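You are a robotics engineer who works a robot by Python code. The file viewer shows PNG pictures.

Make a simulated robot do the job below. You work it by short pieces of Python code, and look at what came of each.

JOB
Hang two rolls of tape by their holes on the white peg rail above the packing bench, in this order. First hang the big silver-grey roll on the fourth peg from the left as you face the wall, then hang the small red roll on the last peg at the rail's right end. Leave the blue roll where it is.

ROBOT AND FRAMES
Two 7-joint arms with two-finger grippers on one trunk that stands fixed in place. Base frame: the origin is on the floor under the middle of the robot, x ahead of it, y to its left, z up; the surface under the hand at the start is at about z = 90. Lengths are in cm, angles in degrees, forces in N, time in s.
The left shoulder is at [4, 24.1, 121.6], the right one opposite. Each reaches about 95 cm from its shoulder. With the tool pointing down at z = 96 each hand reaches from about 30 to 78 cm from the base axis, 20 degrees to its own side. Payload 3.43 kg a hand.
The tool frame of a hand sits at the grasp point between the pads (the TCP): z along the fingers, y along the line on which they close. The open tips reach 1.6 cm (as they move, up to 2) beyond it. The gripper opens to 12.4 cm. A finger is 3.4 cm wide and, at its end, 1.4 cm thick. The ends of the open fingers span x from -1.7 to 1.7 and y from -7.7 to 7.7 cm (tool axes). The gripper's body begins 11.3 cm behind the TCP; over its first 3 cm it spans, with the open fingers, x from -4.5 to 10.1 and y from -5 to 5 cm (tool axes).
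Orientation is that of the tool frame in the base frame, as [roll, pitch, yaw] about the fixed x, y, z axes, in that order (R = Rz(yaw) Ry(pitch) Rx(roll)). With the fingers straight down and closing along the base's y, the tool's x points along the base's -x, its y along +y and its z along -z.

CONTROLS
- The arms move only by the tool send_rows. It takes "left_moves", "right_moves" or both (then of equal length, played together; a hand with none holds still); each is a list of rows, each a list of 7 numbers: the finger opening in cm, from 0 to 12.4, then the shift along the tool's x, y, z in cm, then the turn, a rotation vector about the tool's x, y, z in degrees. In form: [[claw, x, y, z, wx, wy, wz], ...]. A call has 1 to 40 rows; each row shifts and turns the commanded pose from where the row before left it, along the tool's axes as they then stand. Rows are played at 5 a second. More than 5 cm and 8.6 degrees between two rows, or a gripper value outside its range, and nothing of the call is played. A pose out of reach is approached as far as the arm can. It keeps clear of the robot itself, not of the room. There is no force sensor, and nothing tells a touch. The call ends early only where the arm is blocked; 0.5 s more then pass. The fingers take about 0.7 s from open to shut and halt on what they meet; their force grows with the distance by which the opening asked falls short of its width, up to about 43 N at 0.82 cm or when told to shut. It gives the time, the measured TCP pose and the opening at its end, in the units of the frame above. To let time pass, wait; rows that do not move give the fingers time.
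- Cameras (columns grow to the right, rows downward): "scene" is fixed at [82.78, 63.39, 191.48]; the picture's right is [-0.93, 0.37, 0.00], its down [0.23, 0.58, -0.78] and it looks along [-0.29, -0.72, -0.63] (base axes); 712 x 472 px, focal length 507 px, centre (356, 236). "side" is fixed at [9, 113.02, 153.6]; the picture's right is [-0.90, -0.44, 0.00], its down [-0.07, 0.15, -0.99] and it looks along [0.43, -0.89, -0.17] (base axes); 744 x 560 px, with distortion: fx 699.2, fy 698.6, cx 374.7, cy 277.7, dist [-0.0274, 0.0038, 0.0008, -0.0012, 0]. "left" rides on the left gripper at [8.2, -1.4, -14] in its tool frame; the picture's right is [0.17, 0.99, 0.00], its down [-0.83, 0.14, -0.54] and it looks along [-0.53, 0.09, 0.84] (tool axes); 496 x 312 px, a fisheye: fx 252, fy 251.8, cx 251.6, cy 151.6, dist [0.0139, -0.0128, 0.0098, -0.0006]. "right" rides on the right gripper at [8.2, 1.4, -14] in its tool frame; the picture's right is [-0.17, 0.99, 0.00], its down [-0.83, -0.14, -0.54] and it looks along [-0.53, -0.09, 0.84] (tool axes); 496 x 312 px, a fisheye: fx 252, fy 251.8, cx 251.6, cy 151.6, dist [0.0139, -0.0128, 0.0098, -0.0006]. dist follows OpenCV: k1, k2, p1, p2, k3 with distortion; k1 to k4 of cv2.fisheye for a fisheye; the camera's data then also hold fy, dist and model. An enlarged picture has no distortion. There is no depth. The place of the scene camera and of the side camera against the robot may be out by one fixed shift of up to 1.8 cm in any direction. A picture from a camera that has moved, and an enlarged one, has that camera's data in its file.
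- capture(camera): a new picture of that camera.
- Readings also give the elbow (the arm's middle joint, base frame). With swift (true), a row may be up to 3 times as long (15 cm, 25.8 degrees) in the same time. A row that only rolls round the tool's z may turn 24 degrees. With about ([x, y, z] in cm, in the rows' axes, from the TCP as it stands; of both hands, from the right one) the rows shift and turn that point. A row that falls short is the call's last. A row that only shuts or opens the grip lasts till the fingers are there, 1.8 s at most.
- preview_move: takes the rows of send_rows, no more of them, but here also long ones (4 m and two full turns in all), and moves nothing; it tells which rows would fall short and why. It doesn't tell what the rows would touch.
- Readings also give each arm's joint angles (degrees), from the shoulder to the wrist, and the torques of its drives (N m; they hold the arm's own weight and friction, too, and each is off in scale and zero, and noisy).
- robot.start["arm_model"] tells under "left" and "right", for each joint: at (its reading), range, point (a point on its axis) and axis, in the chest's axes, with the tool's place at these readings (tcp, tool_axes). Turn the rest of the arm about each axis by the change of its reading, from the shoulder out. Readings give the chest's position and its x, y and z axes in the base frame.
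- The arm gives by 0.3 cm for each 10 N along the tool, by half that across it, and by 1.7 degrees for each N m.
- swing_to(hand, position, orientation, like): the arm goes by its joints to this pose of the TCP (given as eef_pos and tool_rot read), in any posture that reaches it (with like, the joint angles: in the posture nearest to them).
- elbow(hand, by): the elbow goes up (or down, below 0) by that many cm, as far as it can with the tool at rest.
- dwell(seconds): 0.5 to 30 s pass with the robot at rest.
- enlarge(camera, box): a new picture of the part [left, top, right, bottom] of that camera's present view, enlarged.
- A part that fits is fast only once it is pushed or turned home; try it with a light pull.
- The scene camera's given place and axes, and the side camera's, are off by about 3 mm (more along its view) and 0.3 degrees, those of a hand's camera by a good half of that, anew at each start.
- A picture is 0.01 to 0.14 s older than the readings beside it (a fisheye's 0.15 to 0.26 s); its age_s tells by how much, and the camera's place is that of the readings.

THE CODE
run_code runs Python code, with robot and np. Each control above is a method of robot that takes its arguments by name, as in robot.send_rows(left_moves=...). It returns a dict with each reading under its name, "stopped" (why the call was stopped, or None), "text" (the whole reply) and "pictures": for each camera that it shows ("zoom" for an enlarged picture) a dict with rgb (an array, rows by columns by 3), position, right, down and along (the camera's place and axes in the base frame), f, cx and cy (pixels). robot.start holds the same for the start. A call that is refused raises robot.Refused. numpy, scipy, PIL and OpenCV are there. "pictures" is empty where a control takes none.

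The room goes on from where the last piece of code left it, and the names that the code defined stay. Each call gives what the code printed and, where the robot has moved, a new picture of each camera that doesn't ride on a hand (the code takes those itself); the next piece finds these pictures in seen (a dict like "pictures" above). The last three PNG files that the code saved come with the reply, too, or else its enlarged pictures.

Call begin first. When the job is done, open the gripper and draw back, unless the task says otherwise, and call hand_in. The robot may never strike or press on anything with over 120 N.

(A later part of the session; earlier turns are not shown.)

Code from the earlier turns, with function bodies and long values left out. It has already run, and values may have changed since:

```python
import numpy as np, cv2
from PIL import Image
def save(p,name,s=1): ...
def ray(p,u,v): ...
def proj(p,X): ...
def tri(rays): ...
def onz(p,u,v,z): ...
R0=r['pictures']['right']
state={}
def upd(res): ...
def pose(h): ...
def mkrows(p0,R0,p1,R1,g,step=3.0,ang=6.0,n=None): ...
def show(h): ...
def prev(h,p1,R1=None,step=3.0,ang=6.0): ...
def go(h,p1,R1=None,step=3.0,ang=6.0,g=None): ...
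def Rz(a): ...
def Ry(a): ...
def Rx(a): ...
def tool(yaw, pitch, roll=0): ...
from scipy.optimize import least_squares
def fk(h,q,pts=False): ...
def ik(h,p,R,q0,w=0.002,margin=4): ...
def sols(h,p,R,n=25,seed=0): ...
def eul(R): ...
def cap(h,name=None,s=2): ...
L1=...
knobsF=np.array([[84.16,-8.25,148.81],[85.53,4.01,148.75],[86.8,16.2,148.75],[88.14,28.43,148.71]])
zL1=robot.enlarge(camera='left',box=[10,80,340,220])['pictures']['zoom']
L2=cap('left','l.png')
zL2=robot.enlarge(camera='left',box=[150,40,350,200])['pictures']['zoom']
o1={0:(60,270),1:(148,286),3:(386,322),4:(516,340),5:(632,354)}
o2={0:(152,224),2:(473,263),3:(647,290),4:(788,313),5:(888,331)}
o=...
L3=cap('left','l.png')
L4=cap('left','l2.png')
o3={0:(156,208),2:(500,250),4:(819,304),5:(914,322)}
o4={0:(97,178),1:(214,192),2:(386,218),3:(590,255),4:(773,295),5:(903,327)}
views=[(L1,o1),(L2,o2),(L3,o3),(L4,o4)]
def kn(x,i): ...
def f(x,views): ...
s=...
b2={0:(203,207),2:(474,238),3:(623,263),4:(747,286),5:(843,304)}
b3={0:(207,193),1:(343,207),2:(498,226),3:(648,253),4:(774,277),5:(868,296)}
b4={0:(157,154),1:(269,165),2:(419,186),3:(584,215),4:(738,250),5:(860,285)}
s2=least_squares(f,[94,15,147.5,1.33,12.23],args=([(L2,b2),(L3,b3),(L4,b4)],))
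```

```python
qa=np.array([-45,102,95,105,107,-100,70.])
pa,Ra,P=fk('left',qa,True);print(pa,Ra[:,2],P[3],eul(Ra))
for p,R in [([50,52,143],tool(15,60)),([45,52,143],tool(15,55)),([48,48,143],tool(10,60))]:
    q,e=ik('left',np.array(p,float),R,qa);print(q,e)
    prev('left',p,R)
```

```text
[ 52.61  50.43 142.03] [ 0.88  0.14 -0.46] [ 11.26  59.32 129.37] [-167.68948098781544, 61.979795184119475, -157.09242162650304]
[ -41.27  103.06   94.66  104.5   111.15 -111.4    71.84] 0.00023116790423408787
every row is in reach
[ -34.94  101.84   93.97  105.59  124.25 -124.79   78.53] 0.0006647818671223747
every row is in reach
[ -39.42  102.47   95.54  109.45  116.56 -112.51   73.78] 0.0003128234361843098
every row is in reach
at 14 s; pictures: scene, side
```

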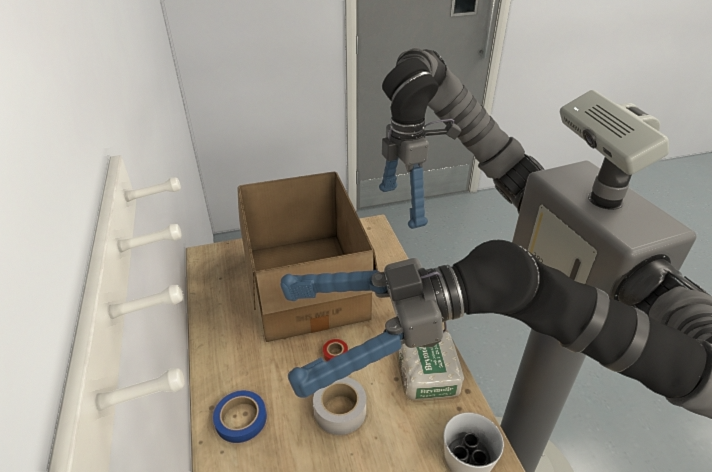

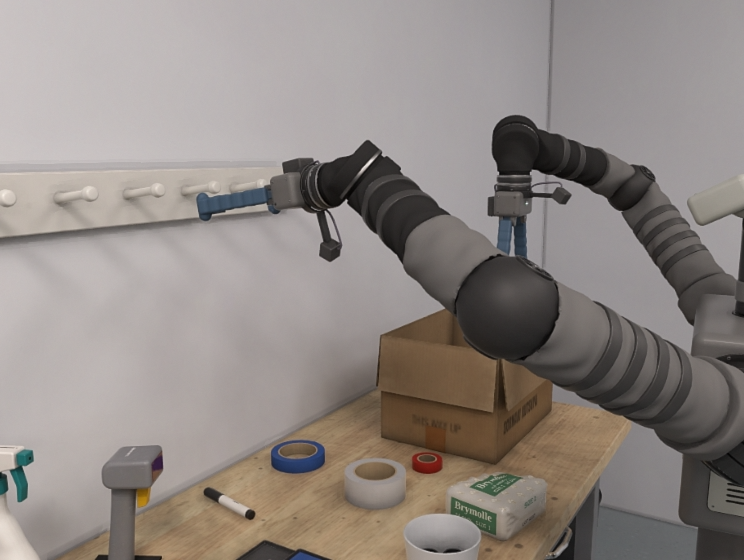

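```python
go('left',[50,52,143],tool(15,60))
q0=np.array(state['left_joint angles'])
qb,e=ik('left',np.array([50,52,143.]),tool(15,60),[120,78,-70,104,110,-111,72]);print(qb,e)
for s in np.linspace(0,1,6):
    p,R,P=fk('left',q0+(qb-q0)*s,True); print(round(s,1),p,R[:,2],P[3],P[5])
try:
    res=upd(robot.swing_to(hand='left',position=[50,52,143],orientation=eul(tool(15,60)),like=[float(x) for x in qb]))
    show('left')
except robot.Refused as e: print('refused',e)
```

```text
left [50.13, 52.2, 143.12] [179.5, 60.4, -165.8] w 12.43 q [-21.6, 103.4, 71.9, 104.2, 110.9, -104.2, 68.5] elb [8.85, 59.1, 131.63] stop None t 17.1
[ 124.44   76.16  -68.48  104.51  111.28 -116.6    73.54] 0.00014548965369041997
0.0 [ 49.97  52.25 143.32] [ 0.84  0.22 -0.49] [  9.01  59.08 131.86] [ 29.35  46.8  155.37]
0.2 [ 45.81  59.05 141.64] [ 0.81  0.29 -0.5 ] [  5.2   60.12 129.08] [ 25.91  51.82 153.97]
0.4 [ 44.72  61.82 138.44] [ 0.8   0.27 -0.53] [  4.86  60.69 125.4 ] [ 25.07  55.1  151.43]
0.6 [ 46.66  60.28 136.78] [ 0.81  0.21 -0.54] [  7.48  60.68 123.39] [ 26.77  55.08 150.11]
0.8 [ 49.26  56.08 138.44] [ 0.83  0.18 -0.54] [ 11.02  60.08 124.67] [ 29.03  51.73 151.56]
1.0 [ 50.  52. 143.] [ 0.84  0.22 -0.5 ] [ 12.82  59.01 129.13] [ 29.51  46.51 155.25]
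refused it found no way there; nothing moved
at 17 s; pictures: scene, side
```

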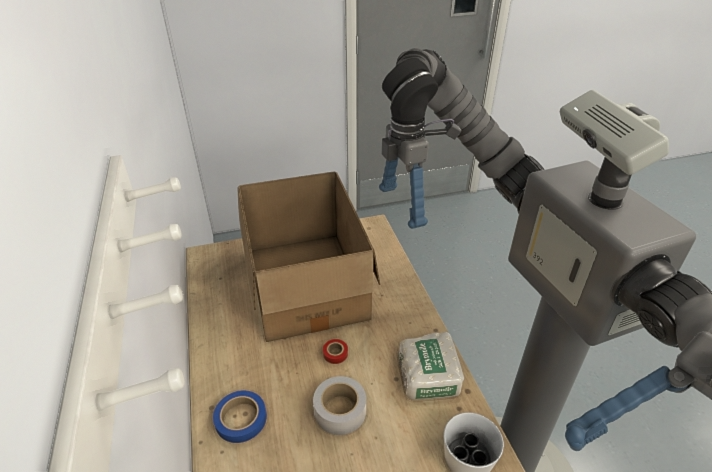

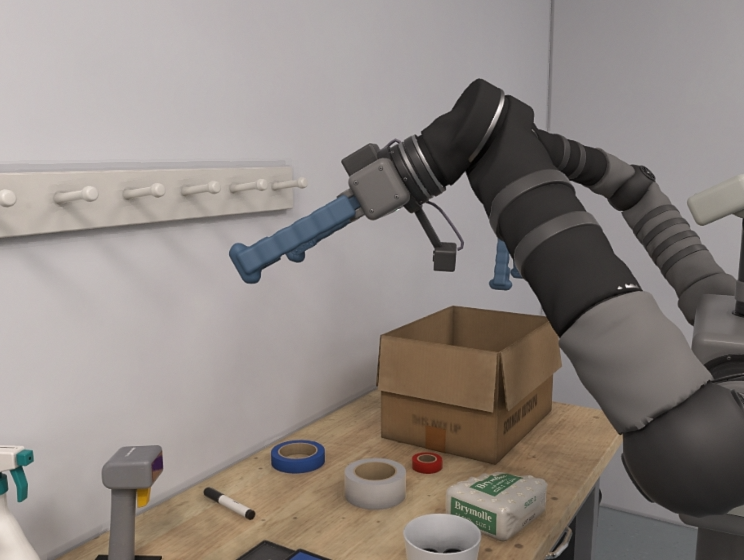

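```python
def pathcheck(h,q0,q1,verbose=False):
    p0=fk(h,q0)[0];p1=fk(h,q1)[0];mx=0;mz=1e9
    for s in np.linspace(0,1,21):
        p,R,P=fk(h,q0+(q1-q0)*s,True)
        u=np.clip((p-p0)@(p1-p0)/max(1e-6,(p1-p0)@(p1-p0)),0,1)
        mx=max(mx,np.linalg.norm(p-p0-u*(p1-p0)));mz=min(mz,p[2])
        if verbose and round(s*20)%2==0: print(round(s,1),p,R[:,2],P[3],P[5])
    return round(mx,1),round(min(p0[2],p1[2])-mz,1)
pt=np.array([54,45,130.]);Rt=tool(10,45)
qb,e=ik('left',pt,Rt,[95,65,-65,100,110,-120,80]);print(qb,e,pathcheck('left',q0,qb,True))
try:
    res=upd(robot.swing_to(hand='left',position=list(pt),orientation=eul(Rt),like=[float(x) for x in qb]))
    show('left')
except robot.Refused as e: print('refused',e)
```

```text
0.0 [ 49.97  52.25 143.32] [ 0.84  0.22 -0.49] [  9.01  59.08 131.86] [ 29.35  46.8  155.37]
0.1 [ 48.08  55.72 141.42] [ 0.81  0.26 -0.52] [  6.99  59.7  130.43] [ 28.14  49.29 154.13]
0.2 [ 46.75  58.27 138.94] [ 0.79  0.27 -0.55] [  5.73  60.2  128.55] [ 27.45  51.53 152.43]
0.3 [ 46.18  59.68 136.14] [ 0.77  0.26 -0.59] [  5.31  60.55 126.47] [ 27.38  53.24 150.48]
0.4 [ 46.42  59.86 133.39] [ 0.75  0.23 -0.62] [  5.74  60.74 124.48] [ 28.01  54.18 148.53]
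0.5 [ 47.37  58.88 131.03] [ 0.74  0.19 -0.65] [  6.94  60.75 122.86] [ 29.26  54.21 146.86]
0.6 [ 48.82  56.88 129.33] [ 0.73  0.15 -0.67] [  8.74  60.58 121.84] [ 30.96  53.28 145.72]
0.7 [ 50.46  54.14 128.41] [ 0.72  0.11 -0.69] [ 10.92  60.23 121.59] [ 32.85  51.42 145.23]
0.8 [ 52.01  50.99 128.29] [ 0.71  0.09 -0.7 ] [ 13.21  59.7  122.21] [ 34.63  48.76 145.42]
0.9 [ 53.23  47.82 128.87] [ 0.7   0.09 -0.71] [ 15.31  59.03 123.71] [ 36.05  45.53 146.18]
1.0 [ 54.  45. 130.] [ 0.7   0.12 -0.71] [ 16.97  58.23 126.01] [ 36.94  41.99 147.33]
[ 101.78   72.32  -58.79  109.58  115.71 -119.46   81.58] 0.00014641903862014553 (np.float64(12.6), np.float64(1.7))
left [54.0, 44.97, 129.96] [179.7, 45.0, -170.2] w 12.43 q [101.1, 72.2, -57.7, 109.6, 116.1, -120.4, 82.0] elb [17.42, 58.32, 125.72] stop None t 22.6
at 23 s; pictures: scene, side
```

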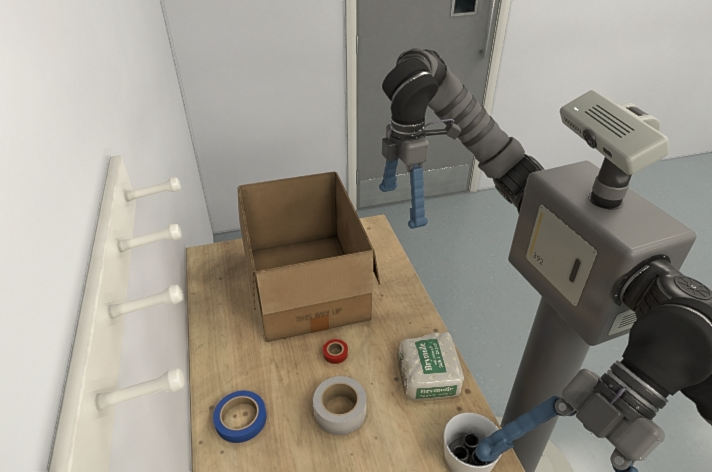

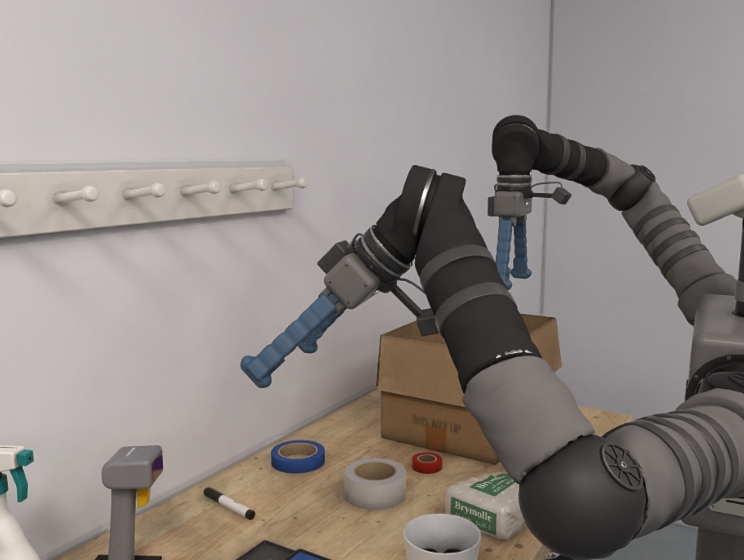

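```python
res=prev('left',[62.8,2,112],tool(0,0))
if 'every row' in res['text']:
    go('left',[62.8,2,112],tool(0,0))
    upd(robot.dwell(seconds=0.6)); show('left')
    L5=cap('left','l.png')
    z=robot.enlarge(camera='scene',box=[250,200,450,440])['pictures']['zoom'];save(z,'a.png')
```

```text
every row is in reach
left [62.75, 2.1, 112.14] [-179.7, -0.2, 180.0] w 12.43 q [100.4, 6.7, -81.7, 56.6, 141.0, -130.3, 98.4] elb [40.07, 25.21, 128.7] stop None t 26.4
left [62.76, 2.1, 112.16] [-179.8, 0.0, -180.0] w 12.43 q [100.4, 6.8, -81.6, 56.9, 140.8, -130.1, 98.4] elb [40.03, 25.37, 128.48] stop None t 27.0
at 27 s; pictures: scene, side, l.png, a.png
```

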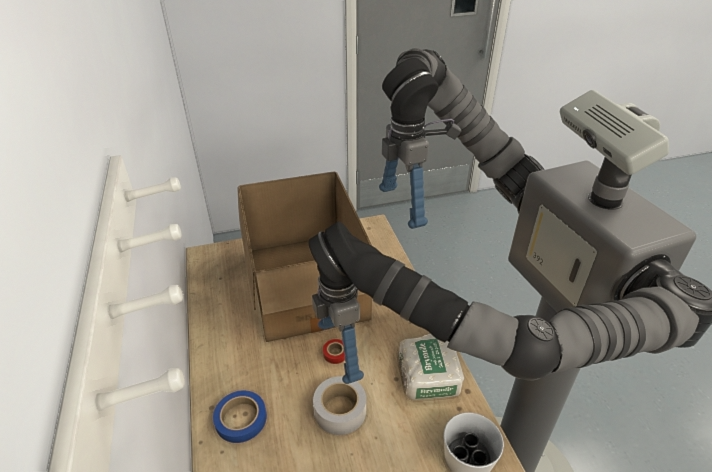

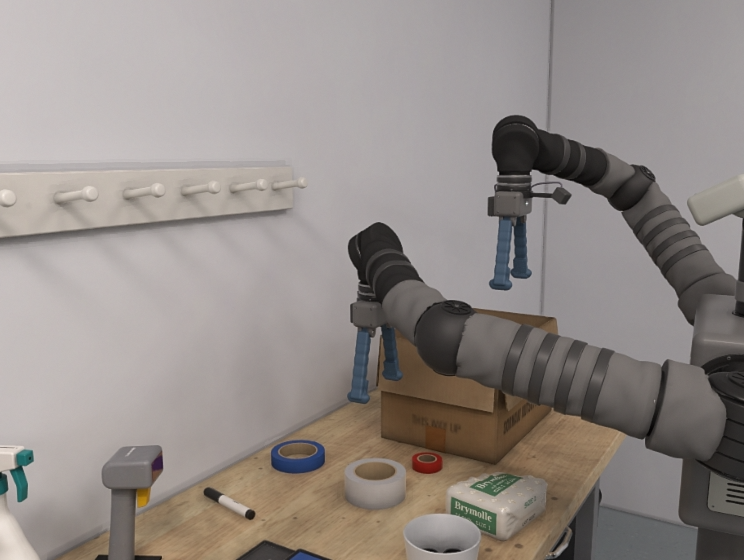

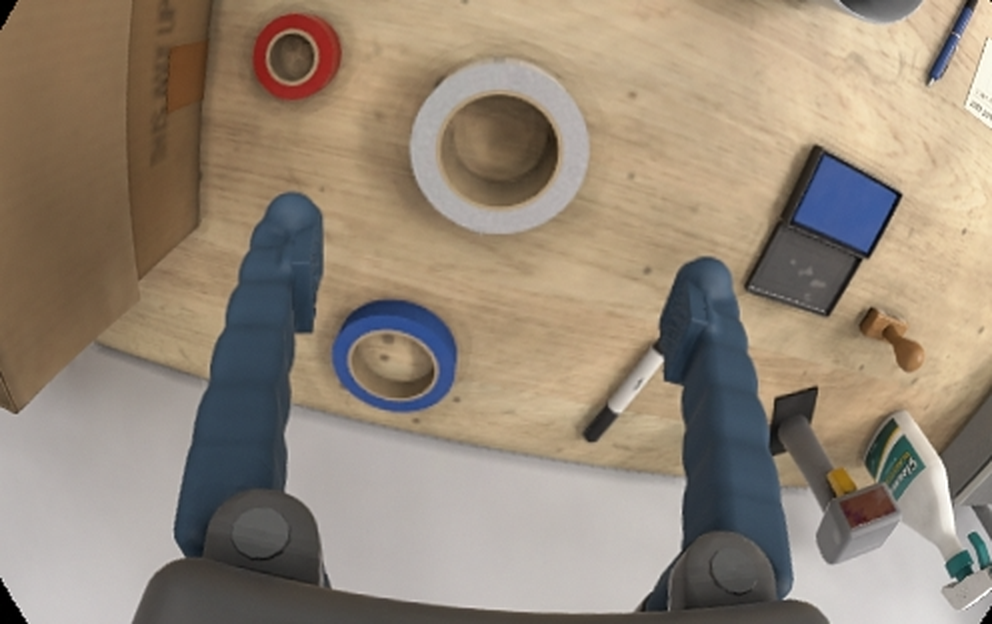

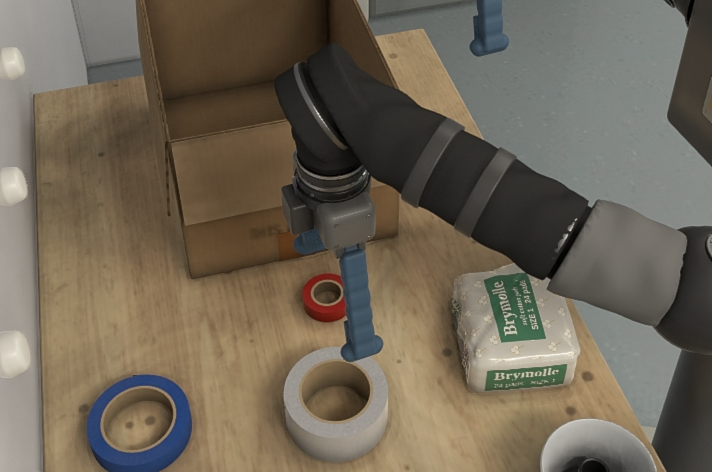

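```python
def zoom(cam,box,name=None,s=1):
    z=robot.enlarge(camera=cam,box=box)['pictures']['zoom']
    if name: save(z,name,s)
    return z
zg=zoom('left',[195,18,305,128],'a.png',2)
zr=zoom('left',[118,0,178,60],'b.png',2)
def fitcirc(P):
    P=np.array(P)[:,:2];A=np.c_[2*P,np.ones(len(P))];c=np.linalg.lstsq(A,(P**2).sum(1),rcond=None)[0]
    r=np.sqrt(c[2]+c[0]**2+c[1]**2);return c[:2],2*r,(np.linalg.norm(P-c[:2],axis=1)-r).round(2)
for zt in (94.5,94.8,95.1):
    print(zt,fitcirc([onz(L5,u/2,v/2,zt) for u,v in[(410,147),(589,147),(497,234),(501,60)]]))
```

```text
94.5 (array([63.2 ,  1.93]), np.float64(11.755451052406357), array([-0.06, -0.06,  0.06,  0.07]))
94.8 (array([63.12,  1.92]), np.float64(11.64465509526739), array([-0.06, -0.06,  0.06,  0.07]))
95.1 (array([63.04,  1.91]), np.float64(11.533859138128824), array([-0.06, -0.06,  0.06,  0.07]))
at 27 s; pictures: a.png, b.png
```

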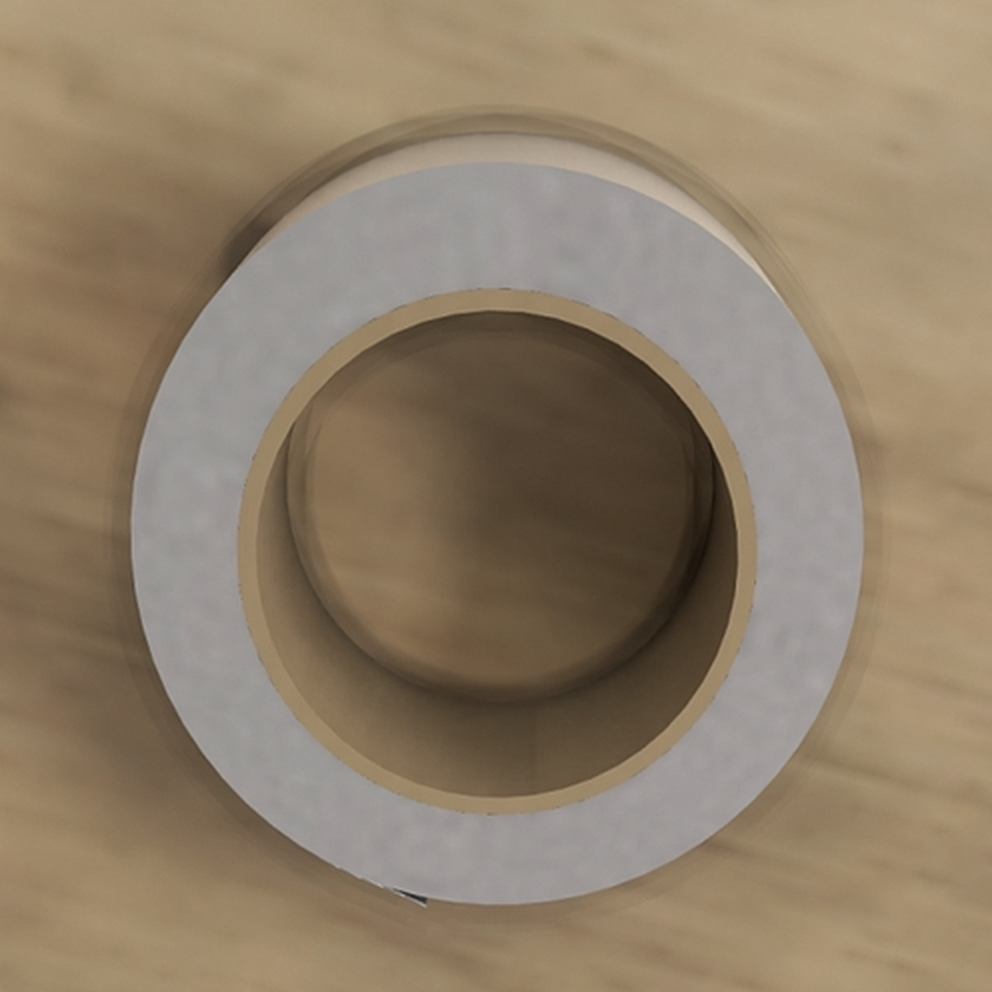

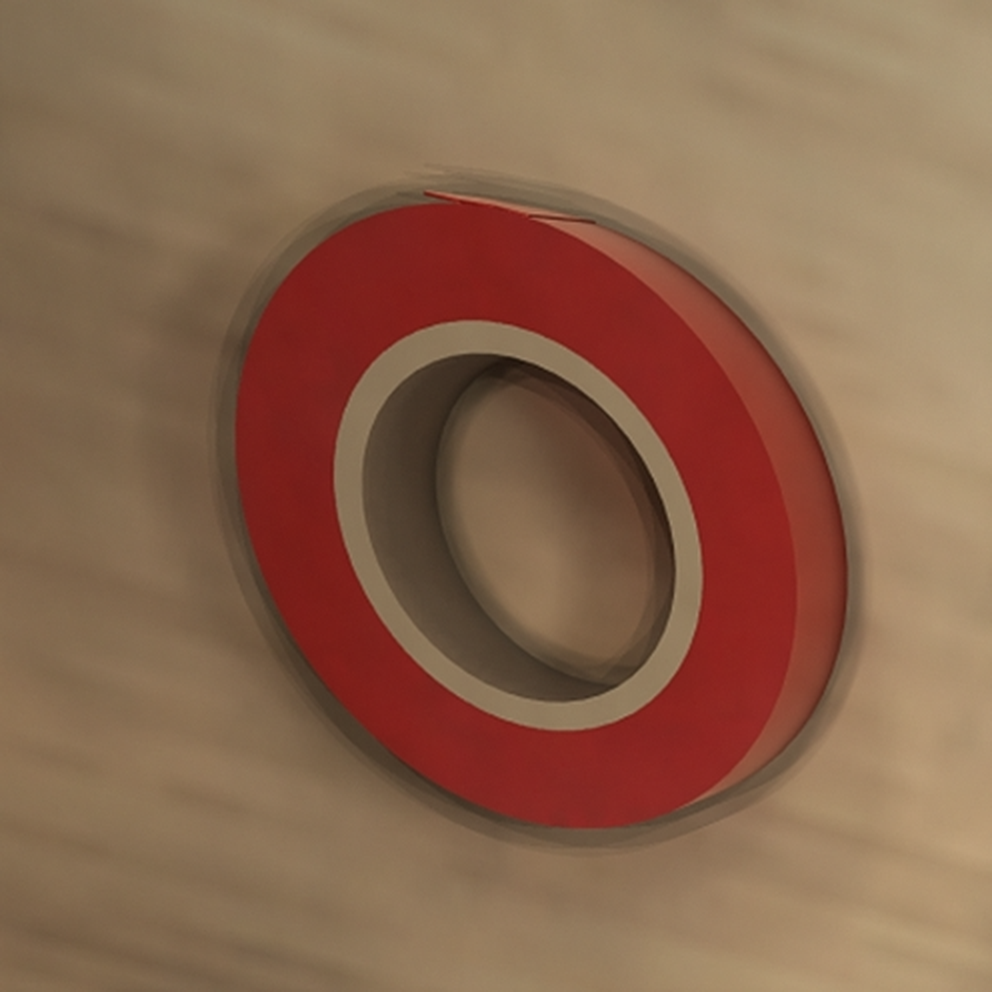

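```python
go_=[(131,530),(863,535),(497,162),(497,904)]
gi_=[(256,550),(738,555),(497,311),(497,798)]
for zt in (94.8,95.1,95.4):
    print(zt,fitcirc([onz(zg,u/2,v/2,zt) for u,v in go_]),fitcirc([onz(zg,u/2,v/2,zt) for u,v in gi_]))
print('bottom',fitcirc([onz(zg,u/2,v/2,90.2) for u,v in [(287,490),(714,490),(500,703)]]))
ro_=[(236,440),(445,203),(797,590),(585,828)]
ri_=[(362,480),(480,353),(675,570),(555,702)]
for zt in (92,92.3,92.6):
    print(zt,fitcirc([onz(zr,u/2,v/2,zt) for u,v in ro_]),fitcirc([onz(zr,u/2,v/2,zt) for u,v in ri_]))
def overlay(P,lines,name,s=2):
    im=cv2.resize(P['rgb'],None,fx=s,fy=s,interpolation=cv2.INTER_CUBIC).copy()
    for L,c in lines:
        uv=(proj(P,L)+0.0)*s
        for a,b in zip(uv[:-1],uv[1:]): cv2.line(im,tuple(int(round(x)) for x in a),tuple(int(round(x)) for x in b),c,1,cv2.LINE_AA)
    Image.fromarray(im).save(name)
p,R=pose('left')
lines=[]
for sy in(-1,1):
    L=np.array([[-1.7,6.2*sy,1.6],[1.7,6.2*sy,1.6],[1.7,6.2*sy,-1.6],[-1.7,6.2*sy,-1.6],[-1.7,6.2*sy,1.6]])
    lines.append((p+L@R.T,(255,255,0)))
overlay(L5,lines,'l.png',2)
zf=zoom('left',[100,80,200,180],'a.png',2)
zf2=zoom('left',[300,110,400,210],'b.png',2)
```

```text
94.8 (array([63.23,  1.98]), np.float64(11.525577857951426), array([-0., -0.,  0.,  0.])) (array([63.24,  1.98]), np.float64(7.610902732284545), array([-0., -0.,  0.,  0.]))
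95.1 (array([63.15,  1.96]), np.float64(11.415914890701414), array([-0., -0.,  0.,  0.])) (array([63.16,  1.97]), np.float64(7.538486911806477), array([-0., -0.,  0.,  0.]))
95.4 (array([63.06,  1.95]), np.float64(11.306251923451947), array([-0., -0.,  0.,  0.])) (array([63.07,  1.95]), np.float64(7.466071091328054), array([-0., -0.,  0.,  0.]))
bottom (array([63.2 ,  1.99]), np.float64(7.578154343132603), array([ 0., -0., -0.]))
92 (array([ 58.81, -13.33]), np.float64(6.176682570528595), array([-0.,  0., -0.,  0.])) (array([ 58.81, -13.34]), np.float64(3.4534804551714737), array([-0.,  0., -0.,  0.]))
92.3 (array([ 58.77, -13.21]), np.float64(6.1227063173640355), array([-0.,  0., -0.,  0.])) (array([ 58.77, -13.22]), np.float64(3.423301482361138), array([-0.,  0., -0.,  0.]))
92.6 (array([ 58.73, -13.08]), np.float64(6.06873006419953), array([-0.,  0., -0.,  0.])) (array([ 58.73, -13.09]), np.float64(3.3931225095538258), array([-0.,  0., -0.,  0.]))
at 27 s; pictures: l.png, a.png, b.png
```

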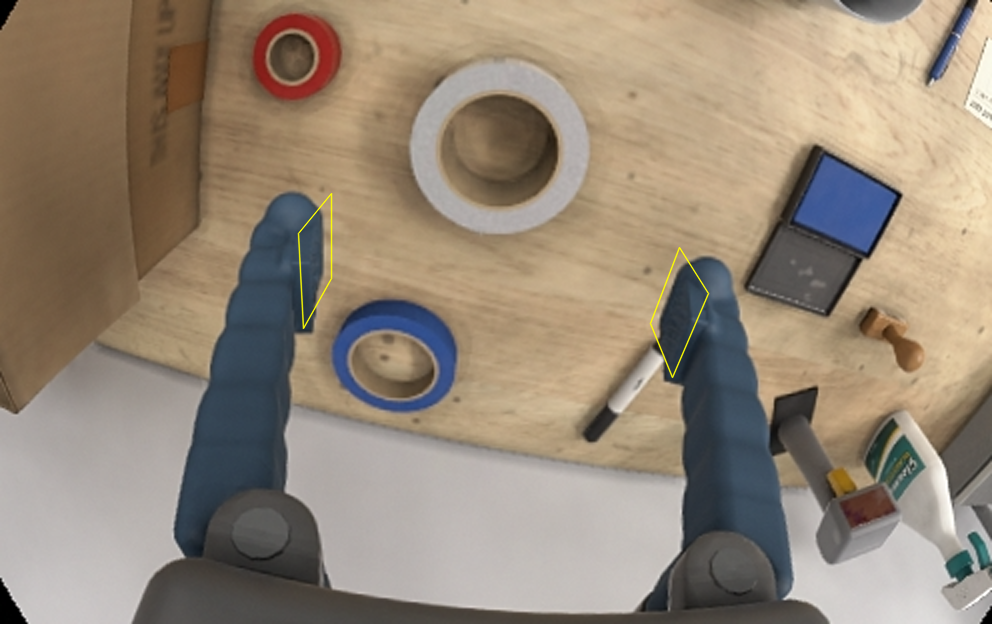

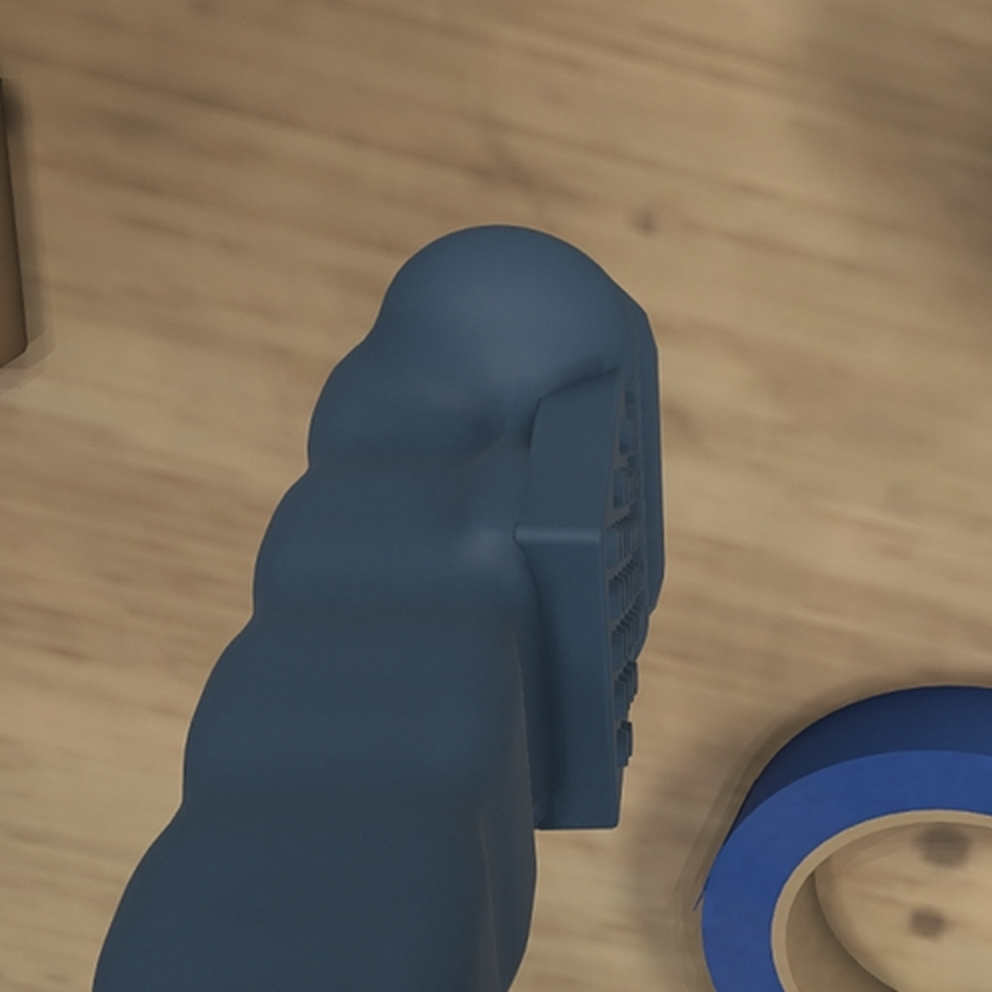

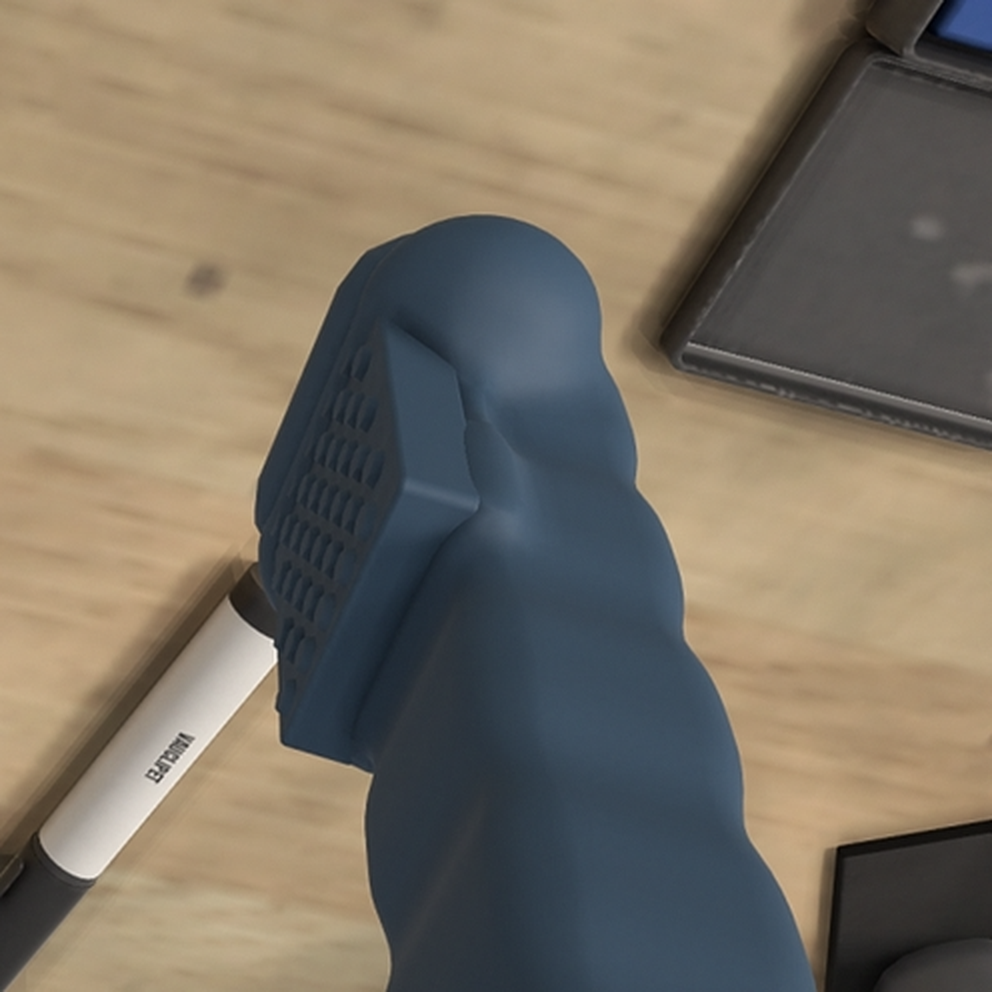

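```python
go('left',[63.2,6.6,99],tool(0,0),g=5.0,step=2)
upd(robot.dwell(seconds=0.6)); show('left')
L6=cap('left')
p,R=pose('left')
th=np.linspace(0,2*np.pi,60)
def circ(c,r,R=np.eye(3)): return np.array(c)+np.c_[r*np.cos(th),r*np.sin(th),0*th]@R.T
overlay(L6,[(circ([63.2,1.98,94.9],5.75),(255,255,0)),(circ([63.2,1.98,94.9],3.8),(255,255,0))],'l.png')
zoom('side',[280,360,480,520],'a.png');
```

```text
left [63.4, 6.39, 98.86] [-179.7, -0.1, -179.9] w 5.04 q [86.2, 14.6, -79.6, 66.6, 123.8, -119.7, 92.1] elb [40.14, 30.21, 119.83] stop None t 29.0
left [63.4, 6.41, 98.85] [-179.8, 0.0, -179.9] w 5.04 q [86.2, 14.6, -79.6, 66.7, 123.7, -119.7, 92.1] elb [40.14, 30.21, 119.83] stop None t 29.7
at 30 s; pictures: scene, side, l.png, a.png
```

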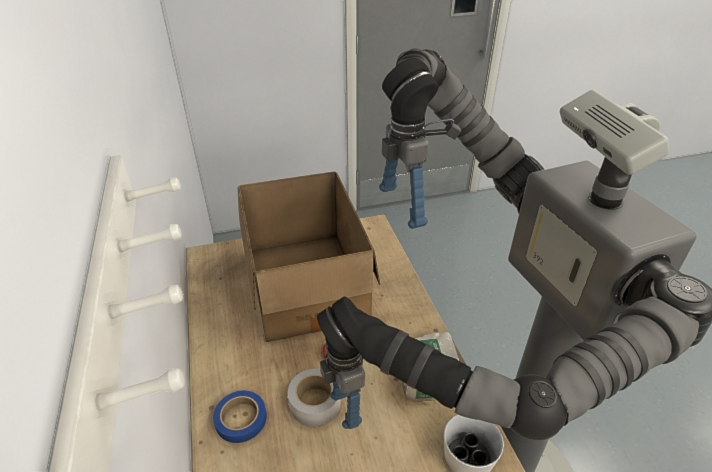

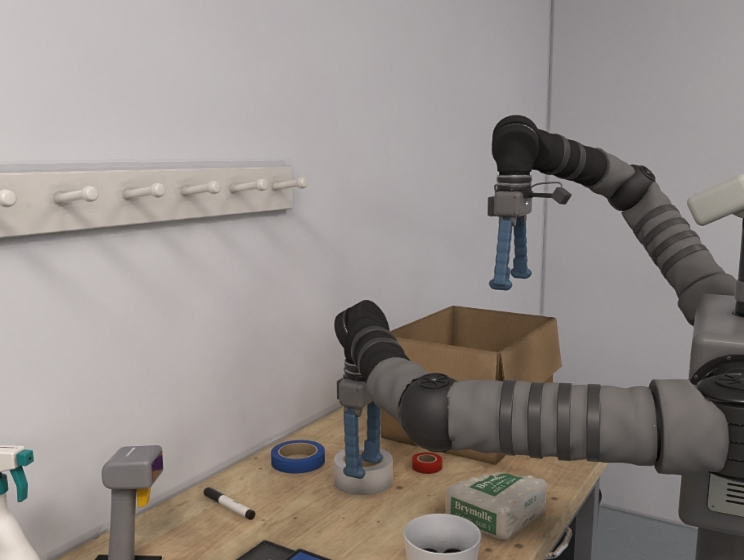

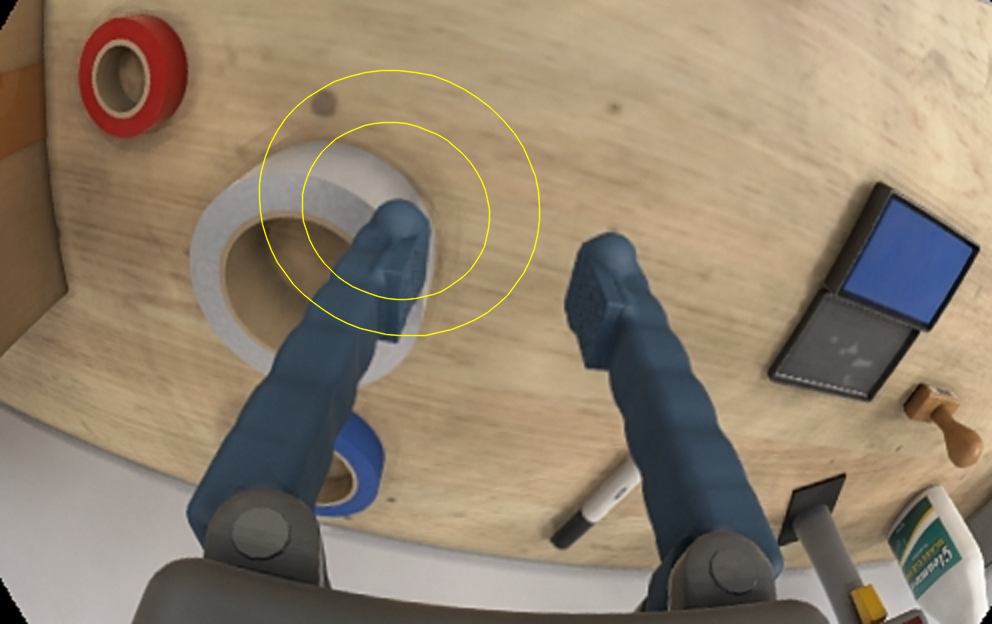

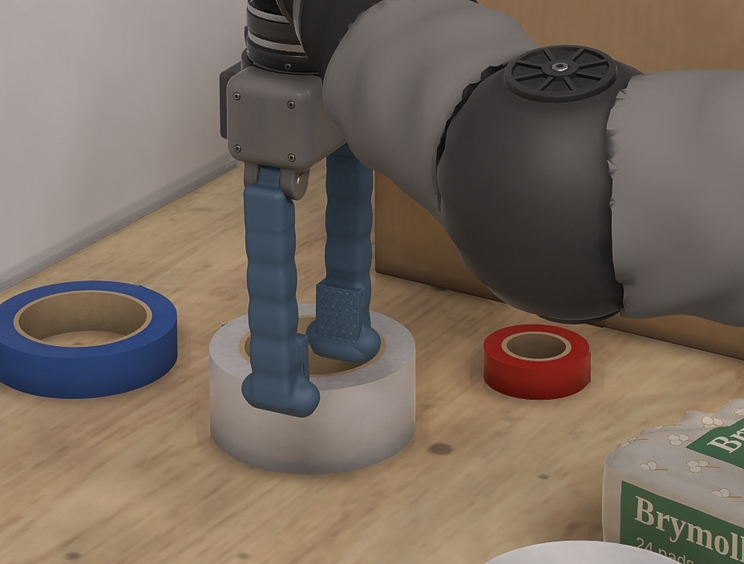

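```python
zg=zoom('left',[85,60,230,205],'a.png',2)
upd(robot.dwell(seconds=1.5)); show('left')
L7=cap('left','l.png')
print(np.abs(L7['rgb'].astype(int)-L6['rgb']).mean())
print(fitcirc([onz(L6,u/2,v/2,94.9) for u,v in [(190,268),(215,205),(290,177),(340,187),(215,337),(255,372)]]))
print('red',onz(L6,120/2,77/2,92.1),'before 58.8,-13.3')
```

```text
left [63.41, 6.4, 98.86] [-179.8, 0.0, -179.9] w 5.04 q [86.2, 14.6, -79.6, 66.7, 123.7, -119.7, 92.1] elb [40.14, 30.21, 119.83] stop None t 31.2
7.196800902950097
(array([67.81, -1.98]), np.float64(11.639908638254754), array([ 0.03, -0.05, -0.03,  0.05,  0.06, -0.06]))
red [ 58.55 -13.14  92.1 ] before 58.8,-13.3
at 31 s; pictures: scene, side, a.png, l.png
```

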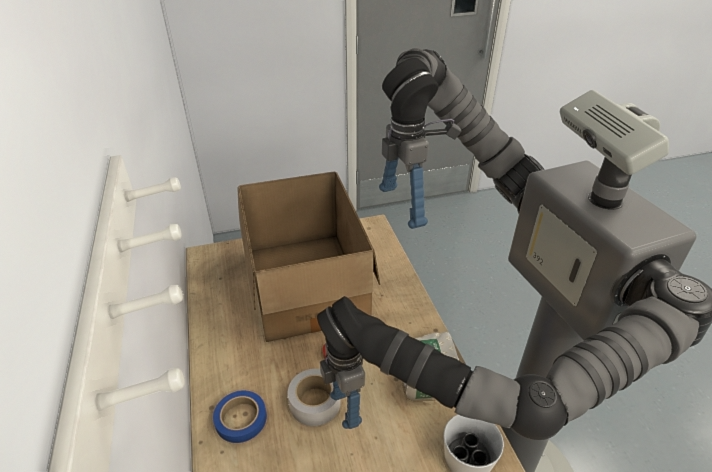

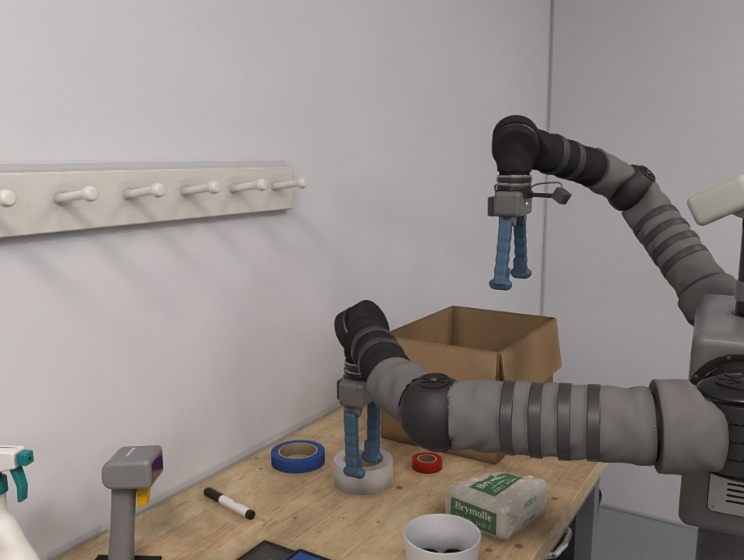

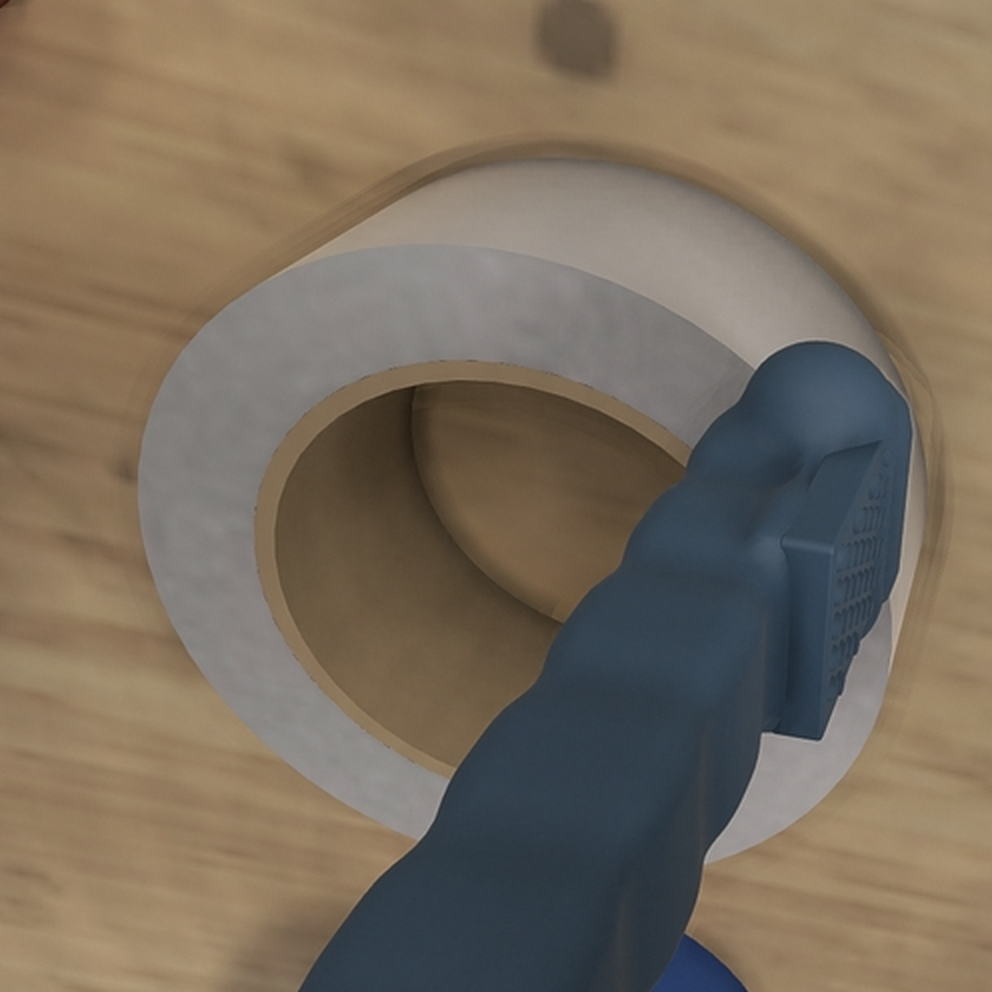

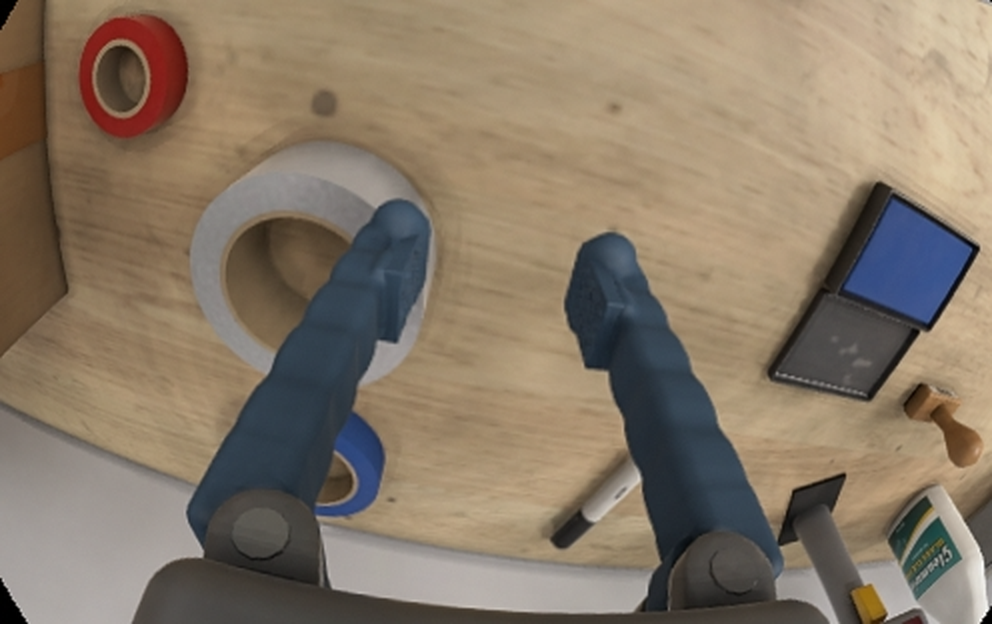

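```python
print(fitcirc([onz(zg,u/2,v/2,94.9) for u,v in [(138,490),(430,243),(700,330),(270,745),(760,840),(880,680)]]))
print(fitcirc([onz(zg,u/2,v/2,94.9) for u,v in [(274,545),(450,380),(660,447),(400,745)]]))
go('left',[67.8,2.7,99.5],tool(0,0),step=1.5)
upd(robot.dwell(seconds=0.6)); show('left')
L8=cap('left')
overlay(L8,[(circ([67.8,-1.98,94.9],5.75),(255,255,0)),(circ([67.8,-1.98,94.9],3.8),(255,255,0))],'l.png')
zoom('side',[280,360,480,520],'a.png');
```

```text
(array([67.52, -2.14]), np.float64(11.307787983951627), array([-0.  ,  0.02,  0.  , -0.02,  0.04, -0.04]))
(array([67.63, -2.09]), np.float64(7.635351650187616), array([-0.02,  0.03, -0.02,  0.01]))
left [67.73, 2.9, 99.63] [179.8, 0.0, -180.0] w 5.04 q [87.8, 1.7, -77.9, 43.5, 120.2, -119.4, 81.7] elb [41.14, 22.14, 120.64] stop None t 32.5
left [67.74, 2.9, 99.64] [179.8, 0.1, -180.0] w 5.04 q [87.8, 1.8, -78.0, 43.8, 120.1, -119.3, 81.7] elb [40.52, 21.98, 120.77] stop None t 33.1
at 33 s; pictures: scene, side, l.png, a.png
```

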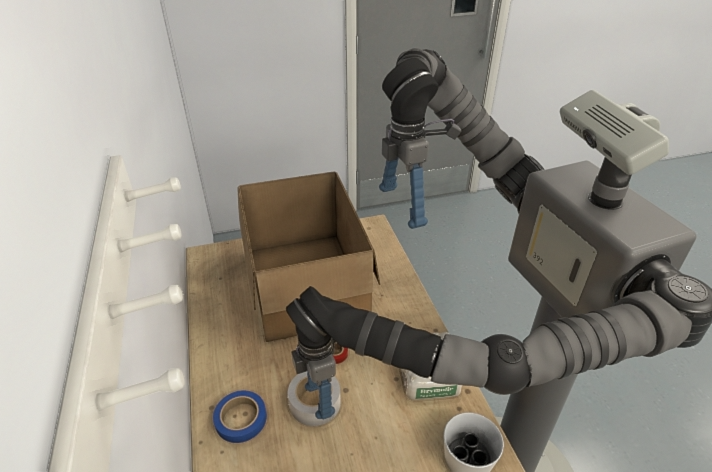

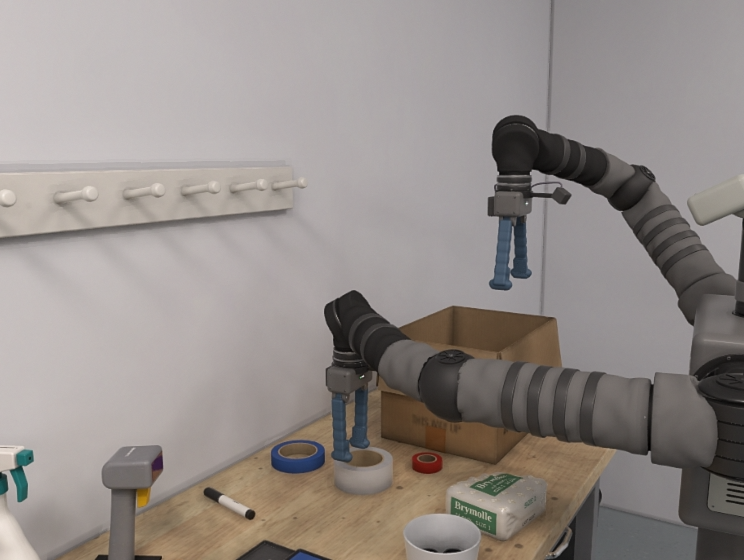

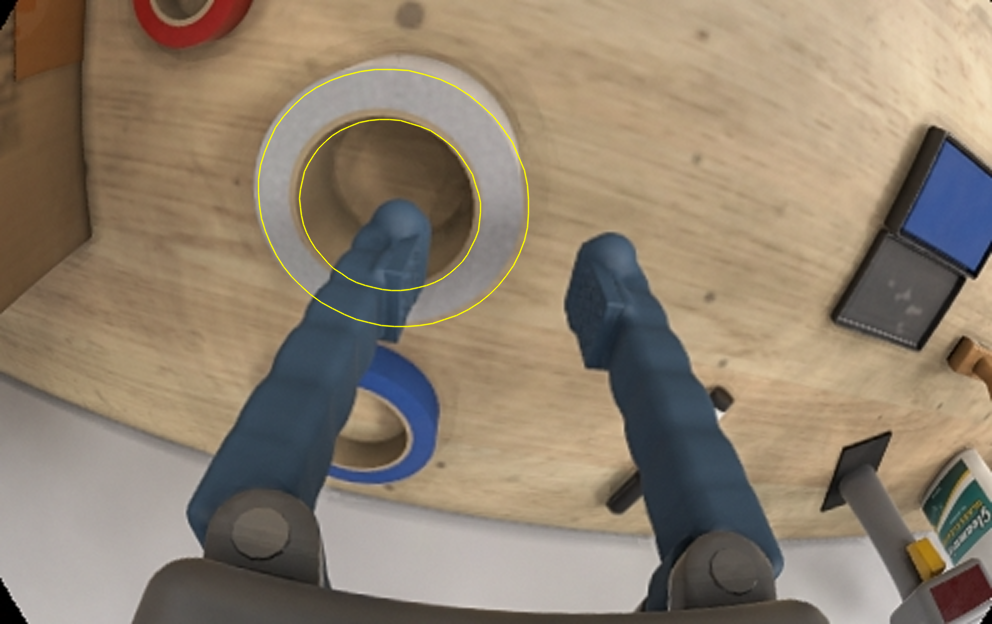

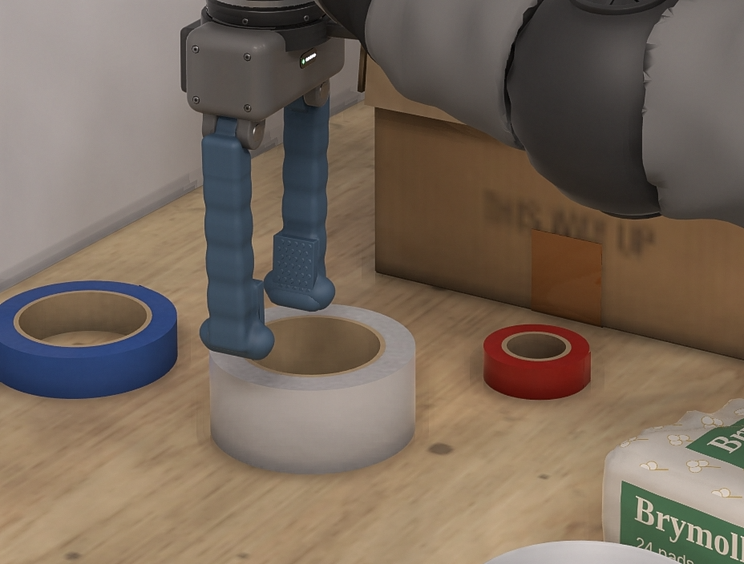

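```python
go('left',[67.65,2.5,93.3],tool(0,0),step=1.0)
upd(robot.dwell(seconds=0.5)); show('left')
L9=cap('left')
overlay(L9,[(circ([67.65,-2.2,94.9],5.75),(255,255,0)),(circ([67.65,-2.2,94.9],3.8),(255,255,0))],'l.png')
zoom('side',[280,360,480,520],'a.png');
```

```text
left [67.62, 2.23, 93.41] [179.8, 0.1, 179.9] w 5.04 q [82.5, 1.1, -78.6, 43.1, 113.3, -112.6, 78.0] elb [40.38, 21.79, 117.23] stop None t 35.0
left [67.62, 2.25, 93.4] [179.8, 0.1, -180.0] w 5.04 q [82.4, 1.2, -78.6, 43.3, 113.2, -112.5, 78.0] elb [40.34, 21.48, 117.27] stop None t 35.5
at 35 s; pictures: scene, side, l.png, a.png
```

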